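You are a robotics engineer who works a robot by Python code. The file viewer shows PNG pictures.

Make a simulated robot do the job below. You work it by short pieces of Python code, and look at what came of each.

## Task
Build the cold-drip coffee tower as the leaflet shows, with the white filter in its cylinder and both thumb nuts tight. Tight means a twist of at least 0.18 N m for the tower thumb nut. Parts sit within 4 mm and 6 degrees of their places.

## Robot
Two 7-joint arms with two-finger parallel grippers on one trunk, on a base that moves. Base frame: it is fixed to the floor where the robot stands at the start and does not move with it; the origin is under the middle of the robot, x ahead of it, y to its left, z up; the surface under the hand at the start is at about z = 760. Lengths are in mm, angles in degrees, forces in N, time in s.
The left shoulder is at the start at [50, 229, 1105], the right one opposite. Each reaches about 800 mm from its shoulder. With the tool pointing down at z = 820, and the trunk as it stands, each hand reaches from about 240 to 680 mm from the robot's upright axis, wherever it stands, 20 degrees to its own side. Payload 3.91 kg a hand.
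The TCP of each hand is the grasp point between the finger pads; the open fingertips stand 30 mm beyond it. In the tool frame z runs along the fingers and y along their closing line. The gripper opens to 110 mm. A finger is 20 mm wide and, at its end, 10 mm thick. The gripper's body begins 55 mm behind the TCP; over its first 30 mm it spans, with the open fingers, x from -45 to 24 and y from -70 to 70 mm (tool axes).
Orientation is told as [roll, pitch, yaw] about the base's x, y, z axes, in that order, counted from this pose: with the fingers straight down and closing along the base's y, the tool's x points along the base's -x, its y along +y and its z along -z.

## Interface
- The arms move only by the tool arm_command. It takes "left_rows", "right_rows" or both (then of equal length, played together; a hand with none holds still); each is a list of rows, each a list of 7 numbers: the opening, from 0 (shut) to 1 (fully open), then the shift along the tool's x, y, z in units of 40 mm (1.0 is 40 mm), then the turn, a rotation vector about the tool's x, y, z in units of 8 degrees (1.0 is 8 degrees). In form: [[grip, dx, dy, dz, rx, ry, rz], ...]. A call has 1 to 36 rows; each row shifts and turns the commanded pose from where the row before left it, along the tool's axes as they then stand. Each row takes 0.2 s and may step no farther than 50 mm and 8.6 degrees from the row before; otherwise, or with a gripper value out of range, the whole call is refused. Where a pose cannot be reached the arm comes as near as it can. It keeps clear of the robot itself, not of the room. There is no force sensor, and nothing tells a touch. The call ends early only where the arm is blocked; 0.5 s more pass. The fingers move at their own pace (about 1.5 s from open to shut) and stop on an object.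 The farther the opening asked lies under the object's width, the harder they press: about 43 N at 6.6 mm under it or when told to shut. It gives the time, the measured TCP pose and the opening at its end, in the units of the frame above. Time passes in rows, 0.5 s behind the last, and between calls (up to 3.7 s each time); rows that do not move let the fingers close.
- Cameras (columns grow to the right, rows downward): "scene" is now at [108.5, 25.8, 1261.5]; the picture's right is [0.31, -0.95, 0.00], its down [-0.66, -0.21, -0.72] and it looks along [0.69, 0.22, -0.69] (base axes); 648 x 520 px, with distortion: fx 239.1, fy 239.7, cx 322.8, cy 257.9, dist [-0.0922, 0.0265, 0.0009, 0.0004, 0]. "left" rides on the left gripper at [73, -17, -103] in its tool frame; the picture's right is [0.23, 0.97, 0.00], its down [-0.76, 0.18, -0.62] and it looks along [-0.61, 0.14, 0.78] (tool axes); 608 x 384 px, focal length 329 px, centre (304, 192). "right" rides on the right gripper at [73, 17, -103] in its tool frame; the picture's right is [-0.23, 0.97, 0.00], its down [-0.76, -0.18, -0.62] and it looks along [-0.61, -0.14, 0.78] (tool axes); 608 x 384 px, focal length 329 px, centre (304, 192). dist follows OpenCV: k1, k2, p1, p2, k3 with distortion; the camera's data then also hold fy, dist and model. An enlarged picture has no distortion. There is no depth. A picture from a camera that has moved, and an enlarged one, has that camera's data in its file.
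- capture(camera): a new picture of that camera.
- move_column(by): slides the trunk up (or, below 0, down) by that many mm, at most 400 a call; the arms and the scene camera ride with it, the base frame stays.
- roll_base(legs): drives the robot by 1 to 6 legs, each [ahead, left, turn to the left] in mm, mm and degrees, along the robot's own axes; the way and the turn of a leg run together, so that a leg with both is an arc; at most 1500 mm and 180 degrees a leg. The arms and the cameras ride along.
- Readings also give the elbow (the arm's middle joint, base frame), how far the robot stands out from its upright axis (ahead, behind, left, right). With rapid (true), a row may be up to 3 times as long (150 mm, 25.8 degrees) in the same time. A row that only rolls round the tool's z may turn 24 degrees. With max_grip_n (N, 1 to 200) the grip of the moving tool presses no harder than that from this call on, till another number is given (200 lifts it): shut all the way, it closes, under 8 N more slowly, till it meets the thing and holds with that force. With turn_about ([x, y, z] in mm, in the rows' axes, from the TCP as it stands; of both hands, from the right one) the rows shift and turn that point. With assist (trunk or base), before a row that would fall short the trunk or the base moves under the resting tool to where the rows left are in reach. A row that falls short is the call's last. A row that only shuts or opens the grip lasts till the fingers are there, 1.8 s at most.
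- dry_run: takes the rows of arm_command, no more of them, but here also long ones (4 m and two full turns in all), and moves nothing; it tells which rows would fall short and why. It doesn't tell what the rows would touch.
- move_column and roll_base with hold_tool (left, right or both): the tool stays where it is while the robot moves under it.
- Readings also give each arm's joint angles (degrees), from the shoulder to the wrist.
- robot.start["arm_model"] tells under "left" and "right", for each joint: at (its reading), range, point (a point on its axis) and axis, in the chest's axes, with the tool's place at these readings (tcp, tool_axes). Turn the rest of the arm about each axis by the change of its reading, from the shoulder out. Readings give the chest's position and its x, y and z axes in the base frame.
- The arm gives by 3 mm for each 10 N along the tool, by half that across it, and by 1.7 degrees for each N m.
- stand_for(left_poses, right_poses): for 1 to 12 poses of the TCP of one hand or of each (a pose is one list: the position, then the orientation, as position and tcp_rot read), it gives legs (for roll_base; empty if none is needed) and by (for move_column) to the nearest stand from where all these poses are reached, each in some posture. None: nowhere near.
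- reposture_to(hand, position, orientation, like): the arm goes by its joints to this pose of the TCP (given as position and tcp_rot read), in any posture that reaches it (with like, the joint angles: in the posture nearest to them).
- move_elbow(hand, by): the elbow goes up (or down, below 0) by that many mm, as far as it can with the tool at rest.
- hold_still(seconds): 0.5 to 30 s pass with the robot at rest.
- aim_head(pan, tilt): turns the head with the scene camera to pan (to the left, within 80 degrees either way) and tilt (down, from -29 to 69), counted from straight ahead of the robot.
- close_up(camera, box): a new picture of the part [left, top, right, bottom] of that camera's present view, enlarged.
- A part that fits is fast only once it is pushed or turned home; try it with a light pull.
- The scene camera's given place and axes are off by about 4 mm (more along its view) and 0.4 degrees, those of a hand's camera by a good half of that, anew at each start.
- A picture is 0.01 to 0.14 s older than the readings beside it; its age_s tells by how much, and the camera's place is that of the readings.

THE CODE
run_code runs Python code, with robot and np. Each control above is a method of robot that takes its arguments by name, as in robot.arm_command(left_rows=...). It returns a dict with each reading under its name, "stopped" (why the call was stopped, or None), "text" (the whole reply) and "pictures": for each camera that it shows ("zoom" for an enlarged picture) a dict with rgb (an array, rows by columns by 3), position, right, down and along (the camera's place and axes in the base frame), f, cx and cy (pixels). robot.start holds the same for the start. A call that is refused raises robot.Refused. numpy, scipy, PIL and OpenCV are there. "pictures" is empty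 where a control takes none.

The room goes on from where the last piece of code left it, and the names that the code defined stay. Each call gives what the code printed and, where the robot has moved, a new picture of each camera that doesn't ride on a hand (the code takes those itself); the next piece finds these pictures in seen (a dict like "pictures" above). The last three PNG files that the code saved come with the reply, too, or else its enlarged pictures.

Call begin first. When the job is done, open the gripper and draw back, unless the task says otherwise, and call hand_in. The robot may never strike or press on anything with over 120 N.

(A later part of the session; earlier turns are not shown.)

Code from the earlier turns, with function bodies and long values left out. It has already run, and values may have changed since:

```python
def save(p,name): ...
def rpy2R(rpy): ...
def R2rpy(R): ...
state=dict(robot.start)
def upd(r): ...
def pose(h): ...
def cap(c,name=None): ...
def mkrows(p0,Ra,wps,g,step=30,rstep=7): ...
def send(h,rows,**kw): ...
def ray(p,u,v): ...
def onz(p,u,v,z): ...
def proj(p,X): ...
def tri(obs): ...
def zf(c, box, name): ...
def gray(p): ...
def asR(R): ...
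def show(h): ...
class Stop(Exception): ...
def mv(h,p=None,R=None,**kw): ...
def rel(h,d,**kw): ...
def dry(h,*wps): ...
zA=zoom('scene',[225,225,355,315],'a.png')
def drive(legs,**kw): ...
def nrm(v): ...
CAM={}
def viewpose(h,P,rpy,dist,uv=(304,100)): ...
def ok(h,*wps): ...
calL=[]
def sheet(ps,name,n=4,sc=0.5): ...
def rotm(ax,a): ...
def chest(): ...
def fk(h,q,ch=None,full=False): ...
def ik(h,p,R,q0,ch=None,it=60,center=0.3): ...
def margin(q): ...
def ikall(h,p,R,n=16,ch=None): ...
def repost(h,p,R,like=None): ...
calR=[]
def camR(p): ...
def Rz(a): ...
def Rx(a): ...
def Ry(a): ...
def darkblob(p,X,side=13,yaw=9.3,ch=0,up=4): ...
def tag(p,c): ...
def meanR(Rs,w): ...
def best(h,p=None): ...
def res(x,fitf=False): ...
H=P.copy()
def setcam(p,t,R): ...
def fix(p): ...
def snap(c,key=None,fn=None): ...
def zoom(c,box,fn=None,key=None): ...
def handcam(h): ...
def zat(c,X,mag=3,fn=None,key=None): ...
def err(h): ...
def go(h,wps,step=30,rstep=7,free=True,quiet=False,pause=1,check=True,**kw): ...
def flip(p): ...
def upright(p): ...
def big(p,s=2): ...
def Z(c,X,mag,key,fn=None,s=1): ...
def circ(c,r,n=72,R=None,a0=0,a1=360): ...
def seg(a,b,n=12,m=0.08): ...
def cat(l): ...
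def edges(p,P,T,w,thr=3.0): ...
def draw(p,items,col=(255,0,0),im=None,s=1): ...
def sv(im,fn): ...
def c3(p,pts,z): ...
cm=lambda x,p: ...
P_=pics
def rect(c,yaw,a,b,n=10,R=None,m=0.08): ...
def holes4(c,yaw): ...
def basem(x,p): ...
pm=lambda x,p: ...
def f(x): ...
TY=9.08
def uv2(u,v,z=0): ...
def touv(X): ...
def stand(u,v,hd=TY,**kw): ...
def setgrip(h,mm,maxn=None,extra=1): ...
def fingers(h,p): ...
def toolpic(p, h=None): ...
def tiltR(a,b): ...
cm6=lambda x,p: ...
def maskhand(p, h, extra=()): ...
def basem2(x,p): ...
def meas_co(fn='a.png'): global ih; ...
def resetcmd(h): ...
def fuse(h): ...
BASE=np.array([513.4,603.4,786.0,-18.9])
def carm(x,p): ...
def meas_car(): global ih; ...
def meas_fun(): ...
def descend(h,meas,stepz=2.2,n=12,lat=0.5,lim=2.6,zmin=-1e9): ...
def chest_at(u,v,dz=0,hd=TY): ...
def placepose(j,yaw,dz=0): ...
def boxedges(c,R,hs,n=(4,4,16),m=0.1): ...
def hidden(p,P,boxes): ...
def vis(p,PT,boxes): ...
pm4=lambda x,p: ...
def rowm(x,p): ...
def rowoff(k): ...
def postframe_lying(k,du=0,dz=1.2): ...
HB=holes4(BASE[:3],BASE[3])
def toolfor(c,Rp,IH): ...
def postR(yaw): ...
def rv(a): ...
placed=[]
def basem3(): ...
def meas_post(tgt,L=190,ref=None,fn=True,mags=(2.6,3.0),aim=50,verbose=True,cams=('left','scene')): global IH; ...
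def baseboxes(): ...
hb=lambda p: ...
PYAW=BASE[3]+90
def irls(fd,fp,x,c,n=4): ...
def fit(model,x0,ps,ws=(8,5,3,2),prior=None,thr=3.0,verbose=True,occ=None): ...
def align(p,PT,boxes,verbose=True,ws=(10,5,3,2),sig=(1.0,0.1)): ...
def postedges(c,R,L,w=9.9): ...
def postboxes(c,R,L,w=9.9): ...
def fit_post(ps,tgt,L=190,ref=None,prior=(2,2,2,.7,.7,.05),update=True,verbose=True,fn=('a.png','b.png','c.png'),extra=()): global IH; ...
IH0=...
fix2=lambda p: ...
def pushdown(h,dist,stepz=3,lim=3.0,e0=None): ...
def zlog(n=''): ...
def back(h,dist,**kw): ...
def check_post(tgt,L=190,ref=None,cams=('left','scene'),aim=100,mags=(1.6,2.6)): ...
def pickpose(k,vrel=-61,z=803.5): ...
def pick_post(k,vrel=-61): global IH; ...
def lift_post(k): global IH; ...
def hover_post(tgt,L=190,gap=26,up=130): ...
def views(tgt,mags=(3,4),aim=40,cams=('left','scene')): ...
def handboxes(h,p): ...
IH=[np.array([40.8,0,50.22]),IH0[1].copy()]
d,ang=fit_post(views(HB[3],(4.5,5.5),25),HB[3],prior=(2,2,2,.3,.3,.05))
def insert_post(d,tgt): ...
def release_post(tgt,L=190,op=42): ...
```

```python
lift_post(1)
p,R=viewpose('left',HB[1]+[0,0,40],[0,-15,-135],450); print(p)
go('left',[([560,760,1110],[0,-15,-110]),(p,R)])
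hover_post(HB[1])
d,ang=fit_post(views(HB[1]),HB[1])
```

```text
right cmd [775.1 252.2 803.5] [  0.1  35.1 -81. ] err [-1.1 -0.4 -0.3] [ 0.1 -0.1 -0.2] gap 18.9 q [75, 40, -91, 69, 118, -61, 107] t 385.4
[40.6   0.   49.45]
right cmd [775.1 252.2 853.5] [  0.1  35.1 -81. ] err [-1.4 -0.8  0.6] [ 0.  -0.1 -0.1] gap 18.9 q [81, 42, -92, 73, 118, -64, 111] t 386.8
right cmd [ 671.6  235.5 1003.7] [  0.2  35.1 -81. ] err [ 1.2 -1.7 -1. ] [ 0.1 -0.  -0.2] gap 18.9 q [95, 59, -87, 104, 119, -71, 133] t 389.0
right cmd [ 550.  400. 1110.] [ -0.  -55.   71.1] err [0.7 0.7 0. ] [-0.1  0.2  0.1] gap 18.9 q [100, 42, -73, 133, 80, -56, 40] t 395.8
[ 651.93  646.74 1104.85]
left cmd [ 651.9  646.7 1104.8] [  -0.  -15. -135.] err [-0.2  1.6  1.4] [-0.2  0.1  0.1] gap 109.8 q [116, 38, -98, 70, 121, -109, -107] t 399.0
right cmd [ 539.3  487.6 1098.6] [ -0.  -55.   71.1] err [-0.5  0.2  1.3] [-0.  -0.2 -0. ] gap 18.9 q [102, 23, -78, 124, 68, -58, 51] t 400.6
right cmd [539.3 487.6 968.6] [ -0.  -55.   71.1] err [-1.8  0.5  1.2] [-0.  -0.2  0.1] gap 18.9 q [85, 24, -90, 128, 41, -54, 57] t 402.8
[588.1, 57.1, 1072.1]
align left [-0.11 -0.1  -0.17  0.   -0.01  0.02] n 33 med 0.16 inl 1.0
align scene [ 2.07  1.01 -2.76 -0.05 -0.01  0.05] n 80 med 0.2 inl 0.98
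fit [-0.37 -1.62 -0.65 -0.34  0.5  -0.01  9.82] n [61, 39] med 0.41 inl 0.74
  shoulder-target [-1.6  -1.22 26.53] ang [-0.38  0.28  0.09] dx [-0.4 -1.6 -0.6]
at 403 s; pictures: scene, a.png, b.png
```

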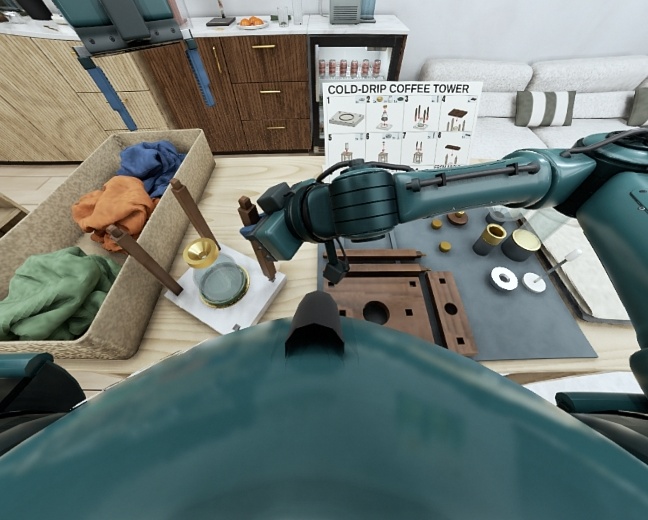

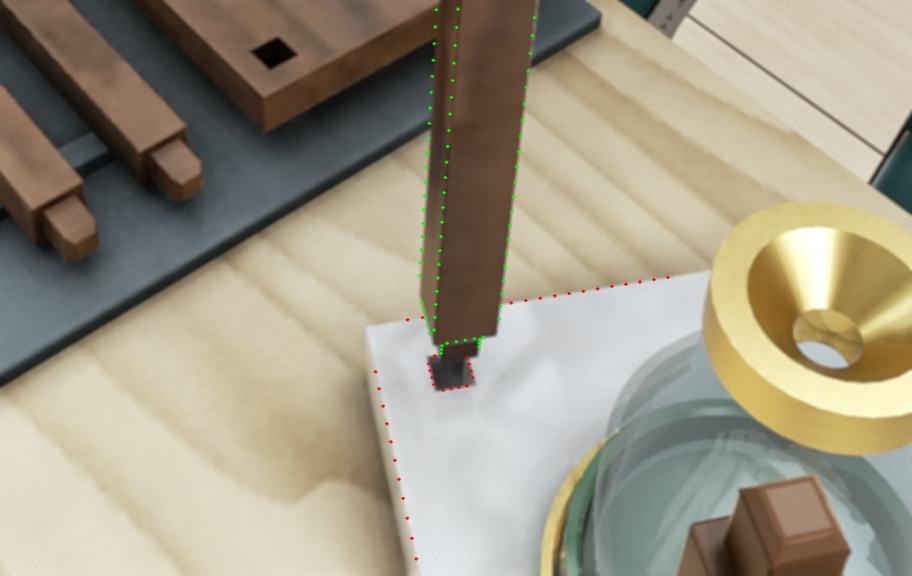

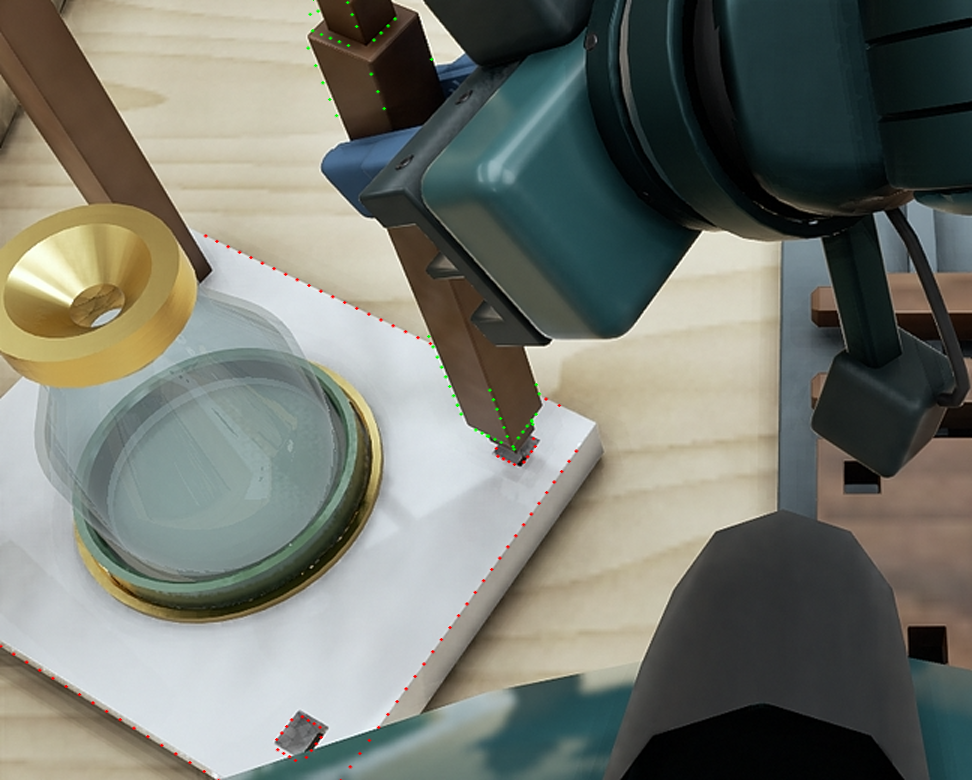

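```python
_hidden0=hidden
CH=np.array([(0,455),(80,396),(200,336),(288,314),(301,289),(337,289),(347,314),(450,341),(560,401),(648,460)],float)
def hidden(p,P,boxes):
    hid=_hidden0(p,P,boxes)
    if p.get('cam')=='scene' and abs(state['head pan, tilt'][0])<1 and abs(state['head pan, tilt'][1]-55)<1:
        w=dict(p); w.update(f=239.1,fy=239.7,cx=322.8,cy=257.9,dist=[-0.0922,0.0265,0.0009,0.0004,0]); uv=proj(w,P)
        hid|=uv[:,1]>np.interp(uv[:,0],CH[:,0],CH[:,1])
    return hid
rel('right',[-d[0],-d[1],19.5-d[2]],step=3,pause=2,free=False)
IH[1]=IH0[1].copy()
d,ang=fit_post(views(HB[1],(4,4),30),HB[1],prior=(2,2,2,.3,.3,.05))
```

```text
right cmd [540.1 489.  962.1] [ -0.1 -55.   71.2] err [ 0.1 -0.7 -0.7] [-0.1 -0.2 -0. ] gap 18.9 q [84, 24, -91, 128, 40, -53, 56] t 403.9
align left [-0.07 -0.15 -0.04 -0.01 -0.01 -0.01] n 25 med 0.11 inl 0.96
align scene [ 2.02  0.96 -2.62 -0.05 -0.01  0.07] n 71 med 0.2 inl 0.97
fit [-0.91 -0.26 -1.04  0.31 -0.01 -0.01  9.83] n [63, 53] med 0.59 inl 0.64
  shoulder-target [ 1.15 -0.85 17.  ] ang [ 0.21 -0.24 -0.02] dx [-0.9 -0.3 -1. ]
at 404 s; pictures: scene, a.png, b.png
```

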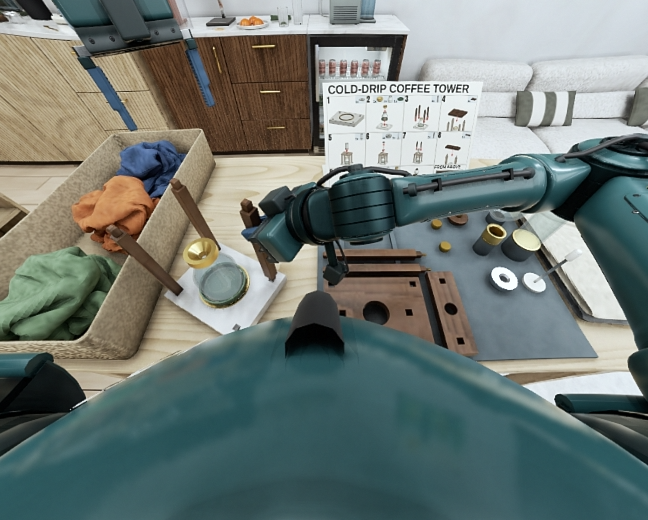

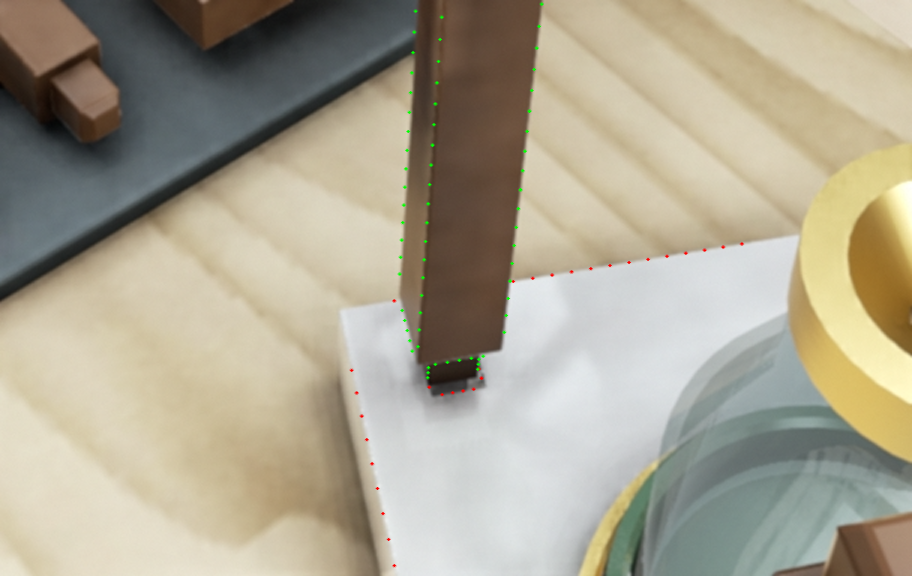

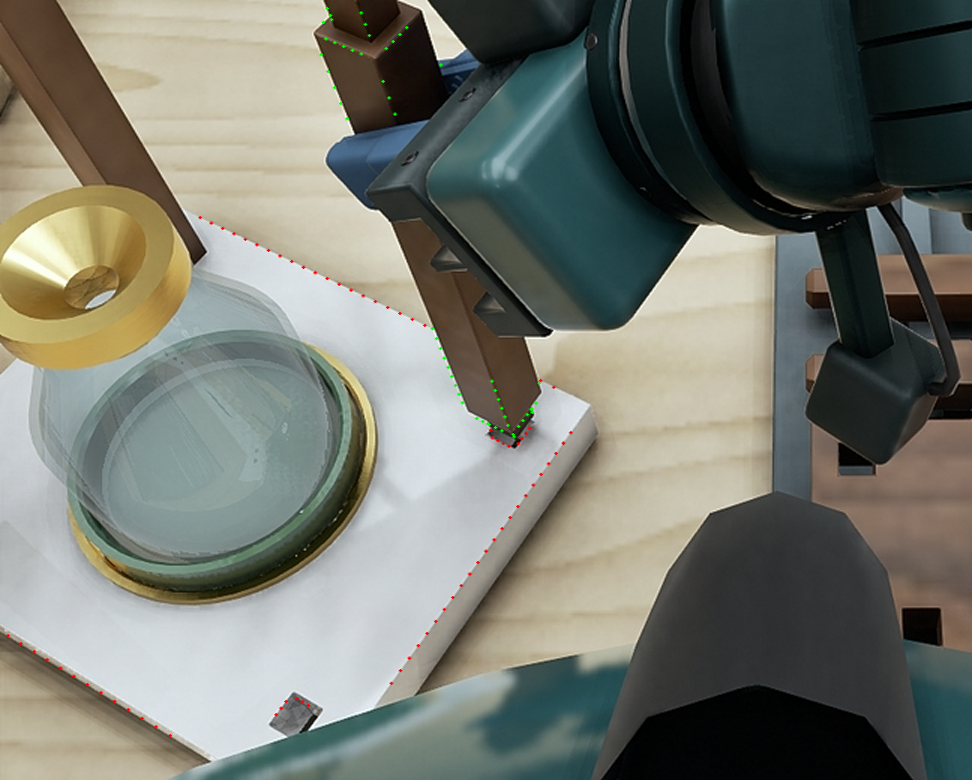

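```python
d2=d*[0.8,0.8,1]+[0,0,1.0]
if insert_post(d2,HB[1]):
    release_post(HB[1]); check_post(HB[1])
```

```text
down 3.0 err [-0.8  0.1 -0.8] [-0.1 -0.2  0.1]
down 6.0 err [-0.3  0.4 -1.6] [-0.4 -0.1  0. ]
down 9.0 err [-0.8  0.  -0.3] [-0.2 -0.2  0. ]
down 12.0 err [-0.1  0.1  0.2] [-0.2 -0.1  0.1]
down 15.0 err [ 0.5  0.4 -0.9] [-0.4  0.1  0.1]
down 18.0 err [-0.4  0.2 -0.4] [-0.1 -0.1  0.1]
down 21.0 err [-0.5  0.1  2.5] [-0.2 -0.1  0.1]
down 24.0 err [-0.6  0.3  5. ] [ 0.2 -0.3  0.2]
sunk 18.264329739534105 of 18.001776995694854
right cmd [539.4 489.5 942.3] [ -0.1 -55.   71.2] err [-0.2  0.8  0.9] [-0.  -0.1  0.2] gap 18.9 q [81, 24, -92, 127, 37, -52, 56] t 411.1
right cmd [539.4 489.5 942.3] [ -0.1 -55.   71.2] err [ 0.4  1.2 -1. ] [-0.1 -0.1  0.2] gap 41.6 q [81, 24, -92, 127, 36, -52, 56] t 412.1
right cmd [520.8 435.3 982.4] [ -0.1 -55.   71.2] err [0.6 0.6 0.4] [-0.1 -0.1  0.2] gap 41.6 q [86, 34, -89, 139, 44, -54, 57] t 413.7
right hand would fall short: row 2 (row 2: joint 4 at its end (1 is at the shoulder); short by 45.0 mm and 0.0 degrees; the last pose is in reach with the trunk moved by -50.0 mm; with assist the robot looks for a place from which the rows are in reach)
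Traceback (most recent call last):
  File "code76", line 4, in <module>
    release_post(HB[1]); check_post(HB[1])
    ~~~~~~~~~~~~^^^^^^^
  File "code72", line 13, in release_post
    rel('right',Rz(PYAW)@np.array([-60,0,90]),step=20)
    ~~~^^^^^^^^^^^^^^^^^^^^^^^^^^^^^^^^^^^^^^^^^^^^^^^
  File "code13", line 36, in rel
    def rel(h,d,**kw): return go(h,[(cmd[h][0]+np.array(d,float),None)],**kw)
                              ~~^^^^^^^^^^^^^^^^^^^^^^^^^^^^^^^^^^^^^^^^^^^^^
  File "code27", line 16, in go
    if check and big and not ok(h,*w): raise Stop('dry run')
                                       ^^^^^^^^^^^^^^^^^^^^^
Stop: dry run
at 414 s; pictures: scene
```

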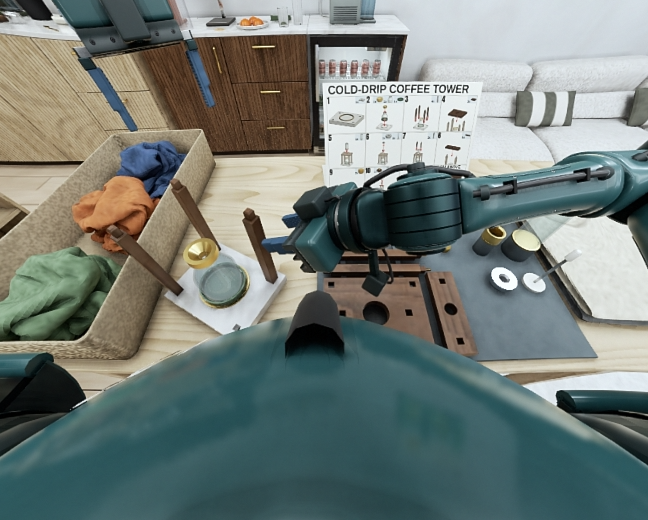

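```python
rel('right',[20,-15,110],step=20)
check_post(HB[1])
go('right',[([570,380,1110],[0,-40,50]),([600,300,1100],[0,-10,-10]),([620,200,1080],[0,20,-81])])
pick_post(0)
```

```text
right cmd [ 541.   420.5 1092.5] [ -0.1 -55.   71.2] err [-2.  -1.6  0.2] [-0.2 -0.1  0.1] gap 41.6 q [102, 38, -78, 134, 73, -54, 46] t 415.3
fit [ 0.14 -0.04  1.36  0.39 -0.3  -0.74] n [102, 124] med 0.51 inl 0.77
right cmd [ 620.  200. 1080.] [  0.  20. -81.] err [ 1.2  1.4 -1. ] [-0.   0.1 -0. ] gap 41.6 q [116, 60, -92, 110, 122, -88, 145] t 420.9
right cmd [ 620.7  200.8 1079.4] [ -0.  20. -81.] err [ 0.7  0.2 -0.9] [-0.   0.2 -0.1] gap 27.0 q [116, 60, -92, 110, 122, -88, 145] t 421.5
right cmd [813.6 258.7 873.5] [ -0.   35.  -80.9] err [0.7 0.4 1.1] [ 0.1 -0.1 -0. ] gap 27.0 q [83, 34, -92, 59, 122, -70, 106] t 424.3
right cmd [813.6 258.7 835.5] [ -0.   35.  -80.9] err [-1.3  1.  -0.8] [ 0.  -0.1  0. ] gap 27.0 q [80, 33, -94, 56, 123, -66, 102] t 425.4
fit [ 0.39  0.    1.55  0.14 20.17] n [55] med 0.15 inl 0.98
tcp - post top centre (u,v,z) [ -2.48 -59.78  38.38]
right cmd [815.5 259.5 821.2] [  0.   35.  -80.9] err [-1.3 -0.2 -1.5] [0.1 0.  0. ] gap 27.0 q [79, 32, -94, 54, 123, -66, 101] t 426.1
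fit [ 0.05 -0.    1.41  0.18 20.14] n [35] med 0.23 inl 0.97
tcp - post top centre (u,v,z) [ -0.59 -60.66  23.65]
right cmd [815.6 259.6 803.5] [  0.   35.  -80.9] err [-0.5 -0.7 -1.8] [ 0.  -0.1  0. ] gap 27.0 q [77, 31, -93, 52, 123, -65, 99] t 427.4
fit [-0.45 -0.    0.37  0.06 18.8 ] n [19] med 0.45 inl 0.95
tcp - post top centre (u,v,z) [  0.81 -61.42   6.6 ]
[570.6, 19.9, 1037.8]
at 427 s; pictures: scene, b.png, a.png
```

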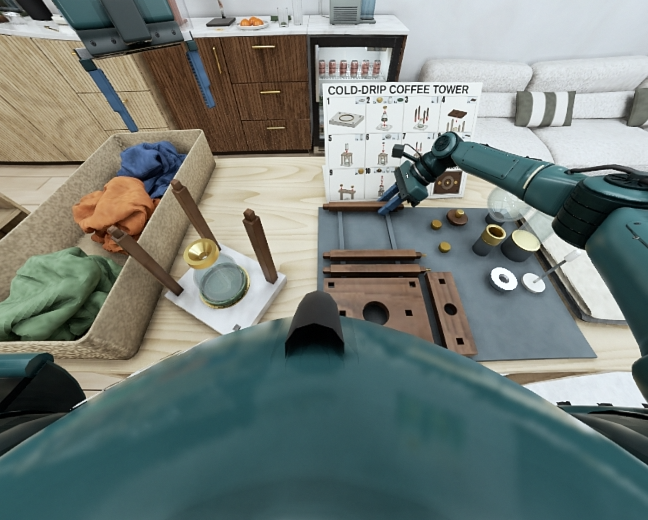

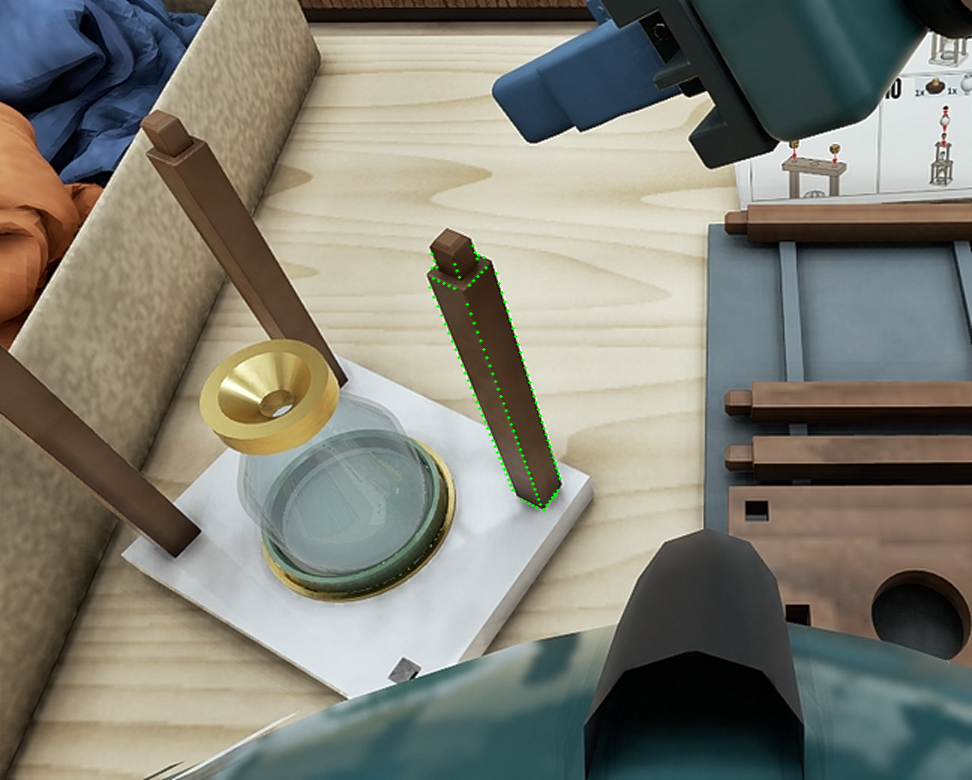

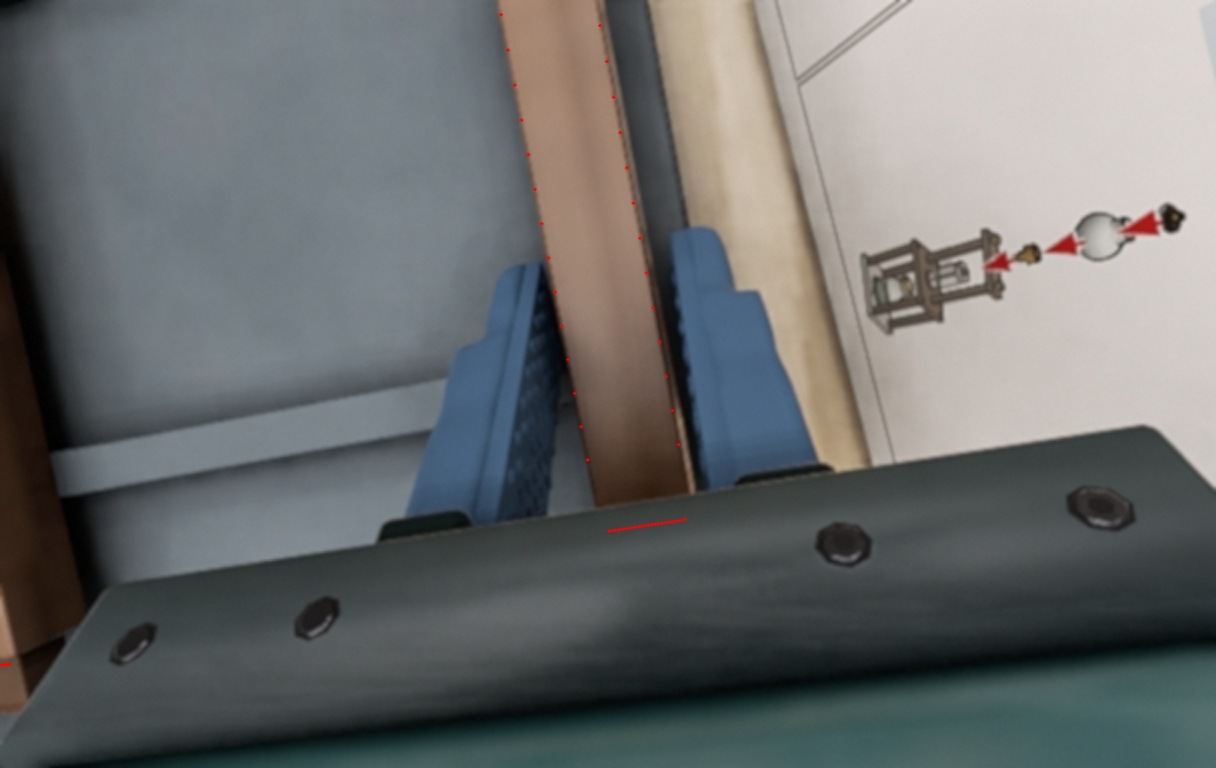

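```python
lift_post(0)
go('left',[([560,760,1110],[0,-15,-110]),([470,760,1110],[0,-15,-80])])
rel('right',[0,0,50])
stand(190,270)
p,R=viewpose('left',HB[2]+[0,0,40],[0,-15,-85],440); print(p)
mv('left',p,R)
hover_post(HB[2],up=190)
d,ang=fit_post(views(HB[2]),HB[2],prior=(2,2,2,.3,.3,.05))
```

```text
right cmd [815.6 259.6 803.5] [  0.   35.  -80.9] err [-0.5 -0.7 -1.8] [ 0.  -0.1  0. ] gap 19.0 q [77, 31, -93, 52, 123, -65, 99] t 428.2
[41.13  0.   47.78]
right cmd [815.6 259.6 853.5] [  0.   35.  -80.9] err [-1.3 -0.4 -1.5] [-0.1 -0.   0.1] gap 19.0 q [81, 33, -92, 57, 122, -68, 104] t 429.7
right cmd [ 671.7  236.5 1003.1] [  0.   35.  -80.9] err [-0.4 -1.2 -0.5] [-0.1 -0.1  0. ] gap 19.0 q [101, 58, -93, 104, 122, -70, 132] t 432.1
right cmd [ 550.  400. 1110.] [ -0.  -55.   71.1] err [-0.   0.2  1.9] [ 0.1  0.2 -0.3] gap 19.0 q [103, 43, -76, 133, 81, -54, 40] t 438.7
left cmd [ 470.  760. 1110.] [  0. -15. -80.] err [ 0.9 -0.6 -0.2] [ 0.3 -0.3  0.3] gap 109.8 q [131, 82, -97, 108, 120, -111, -54] t 441.2
right cmd [ 550.   400.1 1161.1] [  0. -55.  71.] err [ 0.3 -0.1 -0.3] [-0.   0.2 -0.3] gap 19.0 q [108, 41, -72, 128, 90, -57, 37] t 442.2
[146.5, 297.8, 8.8] [145.6, 296.2, 1104.6] [404.0, 295.0, 593.0, 485.0] None
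stand uv [ 190.52  269.51 1104.6 ]
[ 388.33  711.97 1096.92]
left cmd [ 388.3  712.  1096.9] [ -0. -15. -85.] err [-1.1  0.8 -0.9] [-0.2 -0.2  0.2] gap 109.8 q [130, 88, -96, 114, 122, -112, -57] t 445.0
right cmd [ 422.5  529.3 1158.1] [ -0.  -55.   71.1] err [-1.8 -1.   0.5] [-0.1 -0.1  0. ] gap 19.0 q [116, 5, -78, 113, 74, -59, 61] t 447.5
right cmd [422.5 529.3 968.1] [ -0.  -55.   71.1] err [-1.2  0.3 -1.8] [-0.1 -0.   0.1] gap 19.0 q [94, 2, -99, 121, 35, -57, 78] t 450.5
[535.3, 133.0, 1125.8]
align left [-0.07 -0.1  -0.02  0.    0.02  0.03] n 41 med 0.14 inl 0.98
align scene [-0.01  0.07  0.05  0.01 -0.    0.  ] n 8 med 0.1 inl 1.0
fit [1.23 0.95 0.34 0.1  0.15 0.   9.83] n [65, 16] med 0.63 inl 0.62
  shoulder-target [ 0.1   0.96 24.49] ang [0.01 0.1  0.1 ] dx [1.2 1.  0.3]
at 451 s; pictures: scene, a.png, b.png
```

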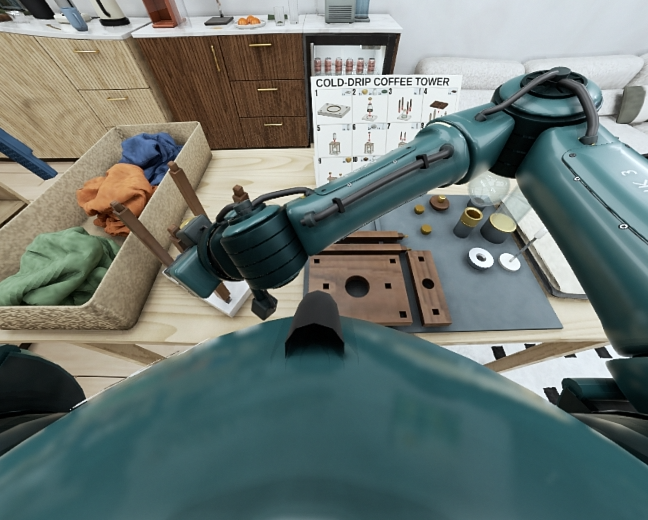

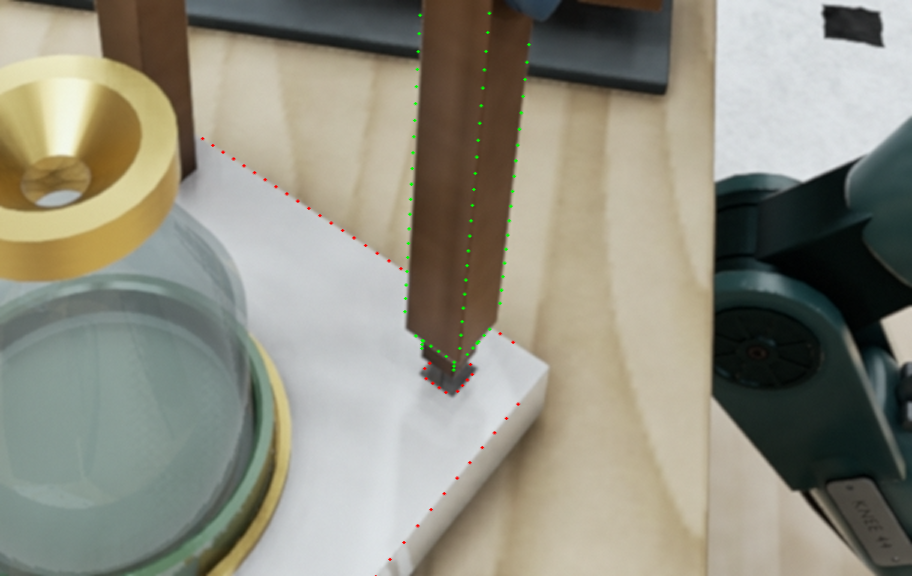

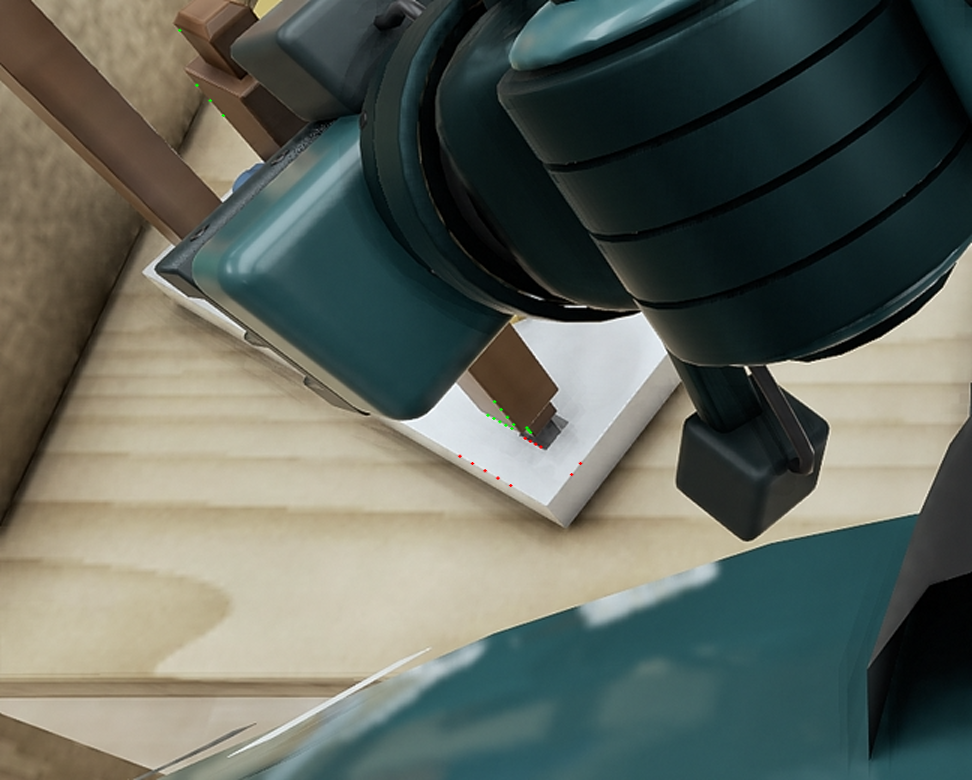

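```python
def handboxes(h,p):
    t,R=best(h,p); g=p['gap'][h]/2
    B=[(t+R@np.array([0,s*(g+8),-12]),R,(12,9,44)) for s in(1,-1)]
    B+=[(t+R@np.array([0,0,-80]),R,(24,max(61,g+16),26)),(t+R@np.array([-36,0,-85]),R,(14,20,22))]
    B+=[(t+R@np.array([0,0,-160]),R@Rz(a),(39,16,55)) for a in(0,45,90,135)]
    if p['cam']!=h: B.append((t+R@CAM[h][0]+R@np.array([7,0,-9]),R@CAM[h][1],(16,16,16)))
    return B
rel('right',[-d[0],-d[1],19.5-d[2]],step=3,pause=2,free=False)
d,ang=fit_post(views(HB[2],(4,5),25),HB[2],prior=(2,2,2,.3,.3,.05))
if np.linalg.norm(d[:2])<2 and insert_post(d,HB[2]):
    e=err('right')[0]; rel('right',[0,0,max(0,e[2]-0.8)],step=2,free=False)
    setgrip('right',42); back('right',70,step=12)
    placed.append((HB[2]+[0,0,100],Rz(BASE[3]),(11,11,106)))
    rel('right',[20,-25,120],step=20)
```

```text
right cmd [421.7 528.5 962.1] [ -0.  -55.   71.2] err [1.2 0.1 0.4] [-0.  -0.1  0.2] gap 19.0 q [95, 2, -99, 121, 35, -56, 78] t 451.4
align left [-0.1  -0.1  -0.01  0.    0.02  0.04] n 37 med 0.18 inl 0.92
align scene [-0.06  0.01  0.12  0.01 -0.    0.  ] n 28 med 0.14 inl 0.96
fit [-0.35 -0.04 -0.75 -0.1   0.02 -0.    9.88] n [41, 27] med 0.48 inl 0.91
  shoulder-target [ 1.49  0.11 19.97] ang [-0.04  0.07  0.21] dx [-0.3 -0.  -0.8]
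down 3.0 err [2.  0.4 0.3] [ 0.  -0.1  0.1]
down 6.0 err [1.1 1.  1.2] [-0.1 -0.1  0.1]
down 9.0 err [ 2.3 -0.1  1.2] [-0.  -0.1  0.1]
down 12.0 err [1.8 1.1 1.1] [-0.4  0.  -0. ]
down 15.0 err [ 2.2  1.1 -0.3] [-0.5  0.2  0.1]
down 18.0 err [1.9 1.4 0.6] [-0.4 -0.1  0.1]
down 21.0 err [2.2 0.9 2.4] [-0.2 -0.1 -0. ]
down 24.0 err [1.7 1.  5. ] [ 0.2 -0.1  0.2]
sunk 19.37194978709863 of 19.972933985476516
right cmd [420.5 528.4 942.3] [ -0.  -55.   71.2] err [2.9 1.6 0.7] [-0.1  0.  -0. ] gap 19.0 q [92, 2, -101, 120, 31, -56, 78] t 459.4
right cmd [420.5 528.4 942.3] [ -0.  -55.   71.2] err [ 1.5  2.5 -0.5] [-0.1  0.1  0.1] gap 42.0 q [92, 1, -102, 119, 30, -56, 79] t 460.4
right cmd [402.  474.1 982.5] [ -0.  -55.   71.2] err [ 2.2  2.  -0.8] [-0.1  0.1  0. ] gap 42.0 q [96, 9, -98, 133, 34, -61, 81] t 462.1
right cmd [ 422.8  449.9 1102.2] [ -0.  -55.   71.2] err [1.5 0.9 1.1] [-0.1  0.   0.1] gap 42.0 q [112, 19, -82, 131, 66, -57, 67] t 464.1
at 464 s; pictures: scene, a.png, b.png
```

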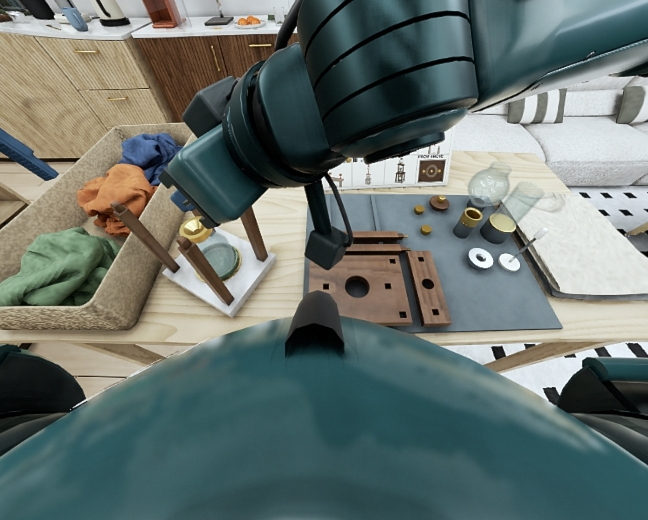

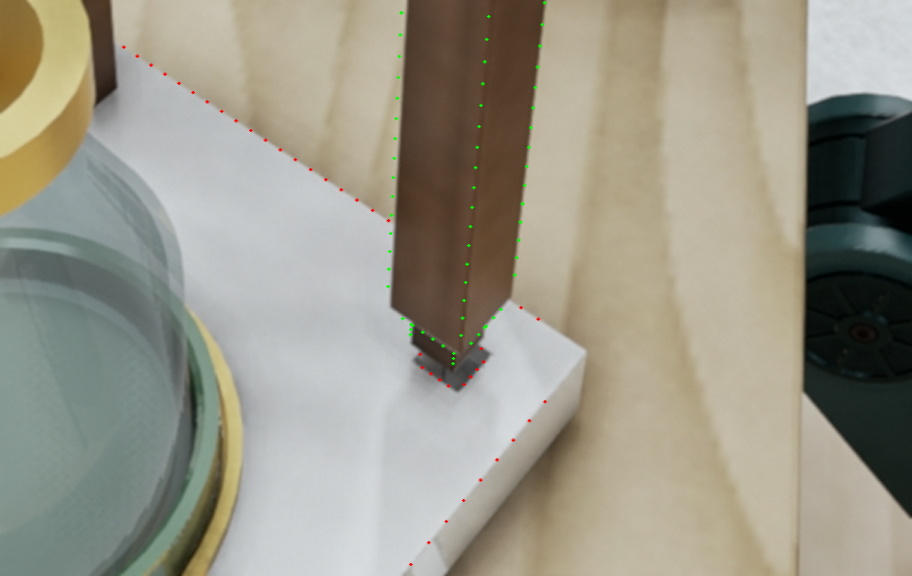

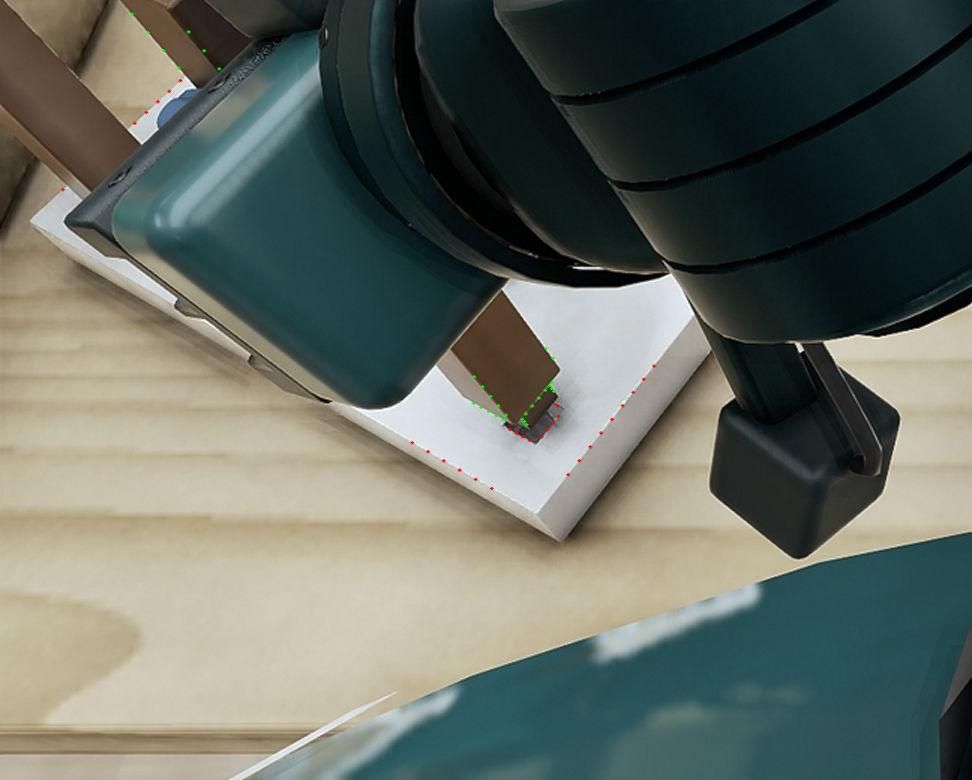

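```python
SH=np.r_[H[:6].mean(0),TY]; print(SH,touv(SH[:3]))
ps=[maskhand(big(dict(p,gap={'left':110,'right':110}),2),p['cam']) for p in (calL[0],calL[3],calL[4],calL[6],calL[10],calL[11],calR[3],calR[9],calR[11])]
x=fit(lambda x,p:cat([rect(SH[:3]+uv2(x[0],x[1]),TY,x[2],x[3],16),circ(SH[:3]+uv2(x[5],x[6]),x[4],36)]),[0,0,160,200,26,0,0],ps,ws=(10,6,3,2))
TB=np.r_[H[6:].mean(0),TY]
x2=fit(lambda x,p:cat([rect(TB[:3]+uv2(x[0],x[1]),TY,x[2],x[3],16),circ(TB[:3]+uv2(x[5],x[6]),x[4],36)]),[0,0,176,52,14,0,0],[ps[3],ps[4],ps[5],ps[6],ps[7]],ws=(10,6,3,2))
p=upright(P_['sC']); p=big(p,2)
z=zA
it=[rect(SH[:3]-[0,0,dz],TY,x[2],x[3],16) for dz in(0,18)]+[rect(TB[:3]-[0,0,dz],TY,x2[2],x2[3],16) for dz in(0,18)]
sv(draw(z,it,s=2),'a.png')
sv(draw(ps[3],it+[circ(SH[:3],x[4]),circ(TB[:3],x2[4])]),'b.png')
```

```text
[492.11 279.84 808.57   9.08] [530.1  198.67 808.57]
fit [  0.14  -0.2  155.35 199.7   25.34   0.02   0.05] n [50, 77, 80, 98, 77, 94, 77, 88, 79] med 0.41 inl 0.81
fit [  0.04   0.22 175.76  56.21  12.63  -0.14   0.07] n [31, 74, 65, 100, 70] med 0.38 inl 0.9
at 464 s; pictures: a.png, b.png
```

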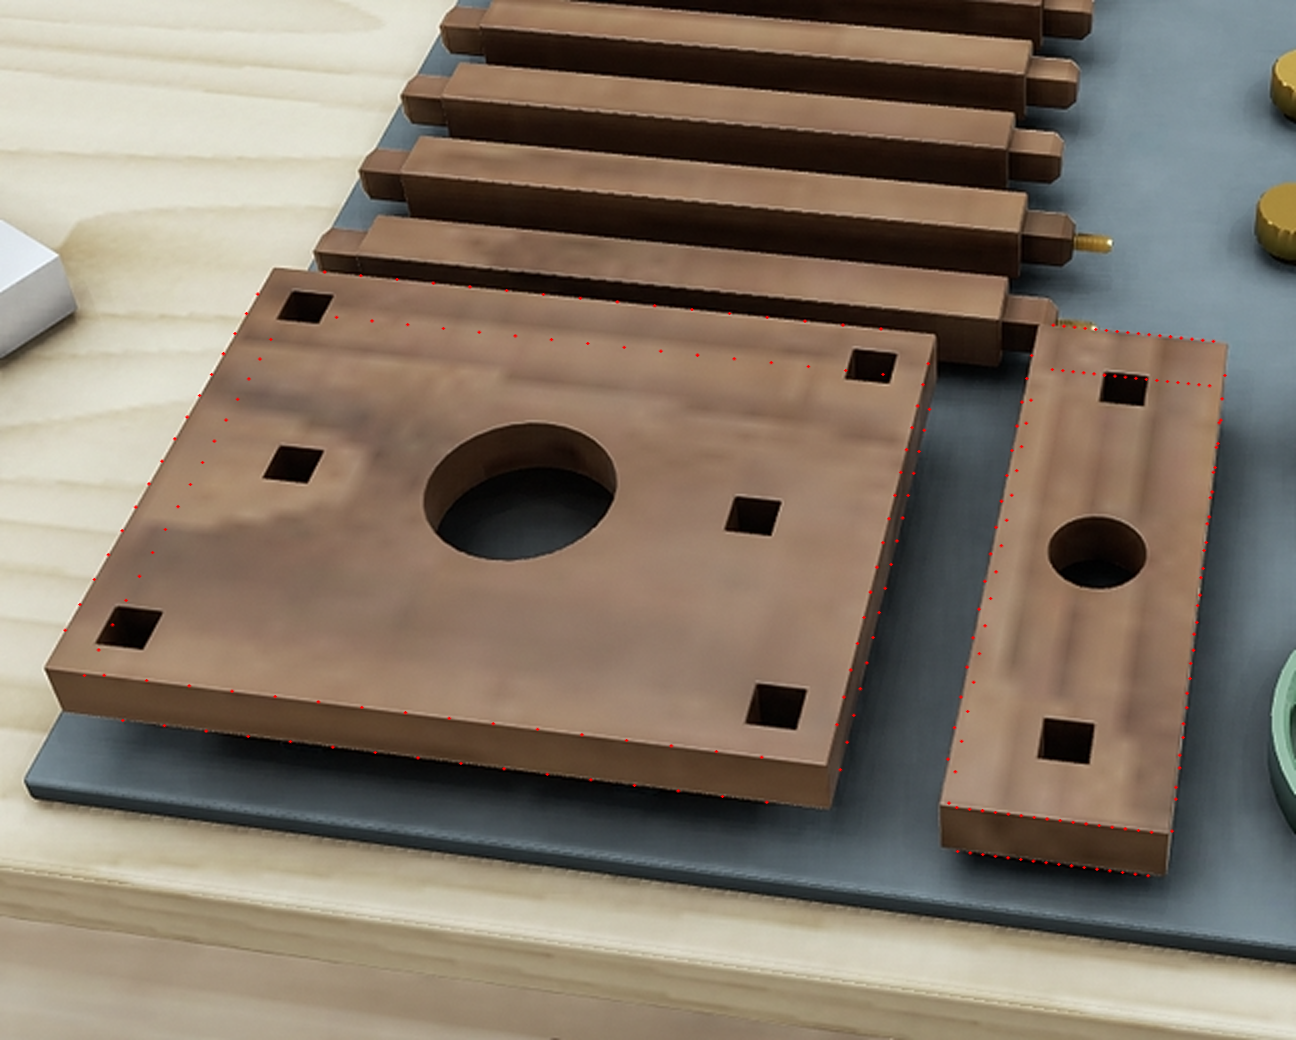

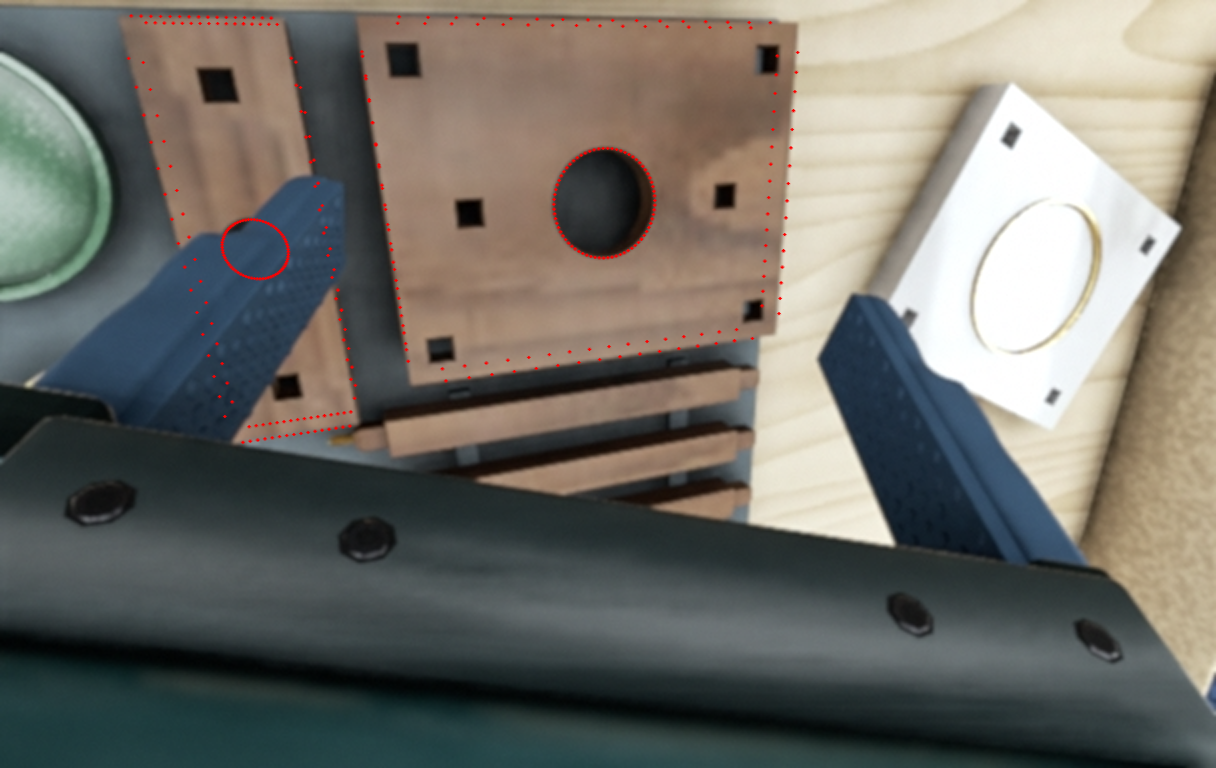

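```python
gp=SH[:3]+uv2(-50.6,0,0)
go('right',[([480,360,1110],[0,-35,80]),([480,290,1030],[0,0,99.08])])
setgrip('right',75,extra=0)
mv('right',[gp[0],gp[1],880],[0,0,99.08],pause=2)
def shelf_edges(c,R,full=True):
    L=[rect(c,0,155.6,199.7,24,R=R),circ(c,25.3,48,R=R)]
    for a,b in[(62,84),(62,-84),(-62,84),(-62,-84),(0,64),(0,-64)]: L.append(rect(c+R@np.array([a,b,0]),0,12.3,12.3,4,R=R,m=0.2))
    if full:
        L.append(rect(c-R[:,2]*18,0,155.6,199.7,24,R=R))
        for a in(-1,1):
            for b in(-1,1): L.append(seg(c+R@np.array([a*77.8,b*99.85,0]),c+R@np.array([a*77.8,b*99.85,-18]),4,0.2))
    return cat(L)
def shelf_box(c,R): return [(c-R[:,2]*9,R,(77.7,99.75,8.95))]
p=maskhand(big(snap('right'),2),'right')
x=fit(lambda x,p:shelf_edges(x[:3],Rz(x[3]),False),SH,[p],prior=[3,3,1,.5]); t,R=p['tool']; print(R.T@(x[:3]-t))
sv(draw(p,[shelf_edges(x[:3],Rz(x[3]),False)]),'a.png')
```

```text
right cmd [ 480.  290. 1030.] [ 0.   0.  99.1] err [ 1.7  0.2 -0.9] [ 0.1 -0.1 -0. ] gap 42.0 q [111, 28, -89, 118, 112, -91, 0] t 466.5
right cmd [ 480.8  290.1 1029.6] [-0.  -0.  99.1] err [ 0.8  0.1 -0.4] [ 0.  -0.1 -0. ] gap 75.0 q [111, 28, -89, 118, 112, -91, 0] t 467.3
right cmd [442.1 271.9 880. ] [ 0.   0.  99.1] err [ 0.2 -0.8 -1.8] [ 0.1 -0.1 -0. ] gap 75.0 q [97, 29, -105, 131, 87, -77, 12] t 469.0
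fit [491.96 279.53 808.93   9.08] n [106] med 0.35 inl 0.81
[ -0.5  -50.53  69.28]
at 469 s; pictures: scene, a.png
```

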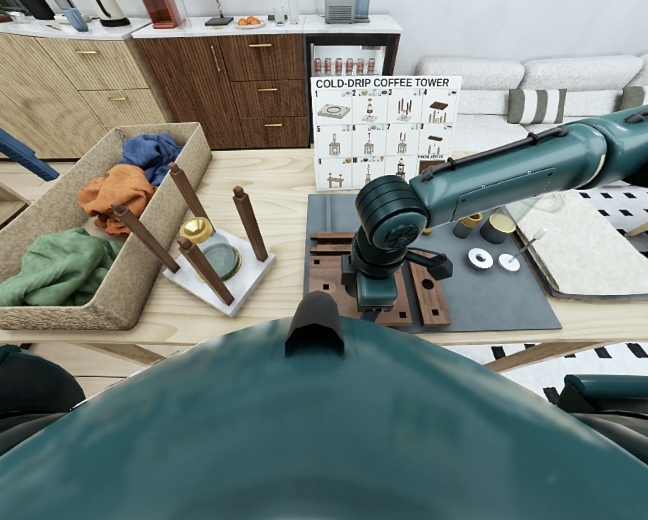

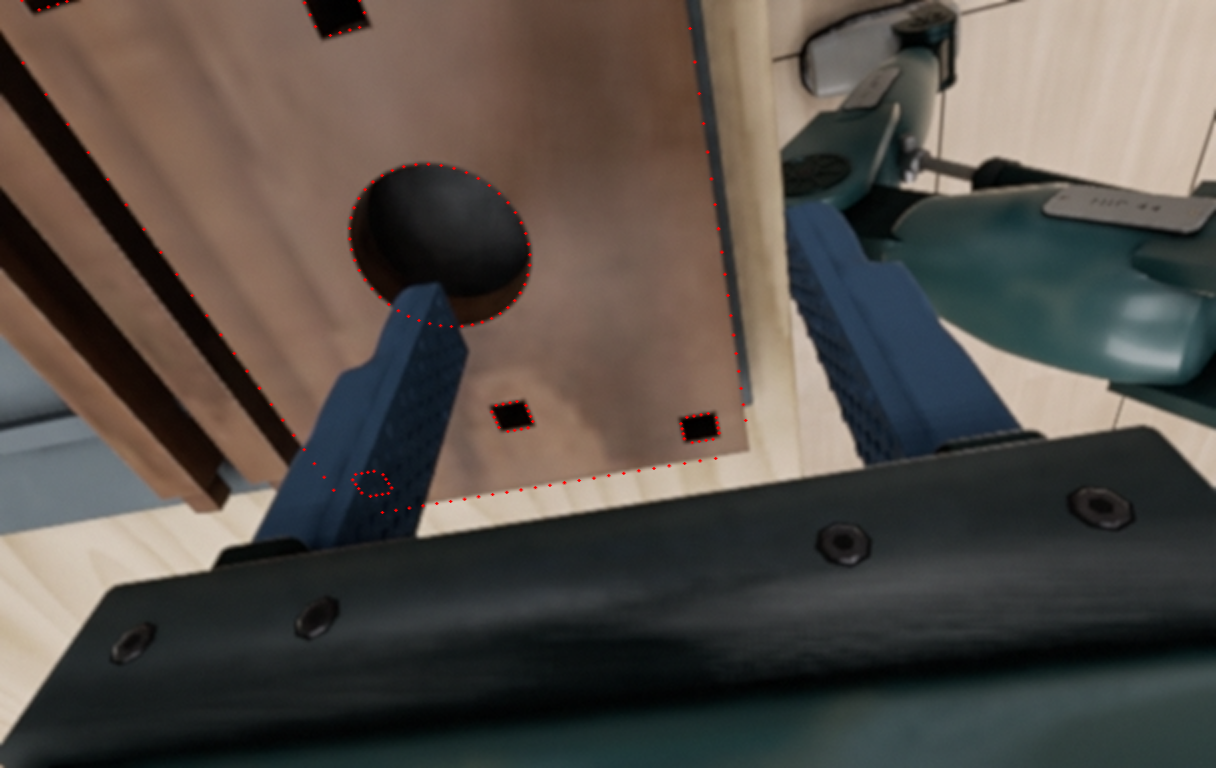

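```python
mv('right',[gp[0],gp[1],845],step=12)
mv('right',[gp[0],gp[1],819],step=8,pause=2,free=False)
assert err('right')[0][2]<2.5
def shelf_top(c,R,a=155.6,b=199.7):
    L=[rect(c,0,a,b,24,R=R),circ(c,25.3,48,R=R)]
    for i,j in[(62,84),(62,-84),(-62,84),(-62,-84),(0,64),(0,-64)]: L.append(rect(c+R@np.array([i,j,0]),0,12.3,12.3,4,R=R,m=0.2))
    return cat(L)
setgrip('right',0,200)
p=maskhand(big(snap('right'),2),'right')
x=fit(lambda x,p:shelf_top(x[:3],Rz(x[3]),x[4],x[5]),[*SH,155,199],[p],prior=[3,3,1,.5,2,2]); t,R=p['tool']; print(R.T@(x[:3]-t))
IHs=[R.T@(x[:3]-t),R.T@Rz(x[3])]
sv(draw(p,[shelf_top(x[:3],Rz(x[3]),x[4],x[5])]),'a.png')
rel('right',[0,0,25],step=6,free=False,pause=2)
p=maskhand(big(snap('right'),2),'right'); q=toolpic(p)
x=fit(lambda x,p:shelf_top(IHs[0]+x[:3],rv(x[3:])@IHs[1],155,199),np.zeros(6),[q],prior=[3,3,3,3,3,3])
sv(draw(q,[shelf_top(IHs[0]+x[:3],rv(x[3:])@IHs[1],155,199)]),'b.png')
```

```text
right cmd [442.1 271.9 845. ] [-0.  -0.  99.1] err [0.2 1.3 0.6] [ 0.1 -0.  -0. ] gap 75.0 q [93, 28, -109, 130, 81, -75, 13] t 470.0
right cmd [442.1 271.9 819. ] [-0.  -0.  99.1] err [-1.4  0.3  2.2] [ 0.1 -0.1  0. ] gap 75.0 q [91, 27, -112, 128, 77, -73, 13] t 471.4
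right cmd [442.1 271.9 819. ] [-0.  -0.  99.1] err [-1.4  0.3  2.3] [ 0.1 -0.1  0. ] gap 52.2 q [91, 27, -112, 128, 77, -73, 13] t 472.5
fit [492.29 279.9  808.38   9.07 157.   199.  ] n [45] med 0.14 inl 0.89
[  0.48 -52.28  12.96]
right cmd [442.1 271.9 844. ] [-0.  -0.  99.1] err [-0.5 -0.1  2.8] [ 0.  0. -0.] gap 52.2 q [94, 28, -109, 130, 82, -75, 13] t 474.0
fit [ 0.2   0.46 -0.29  0.65  0.54  0.42] n [47] med 0.28 inl 0.81
at 474 s; pictures: scene, a.png, b.png
```

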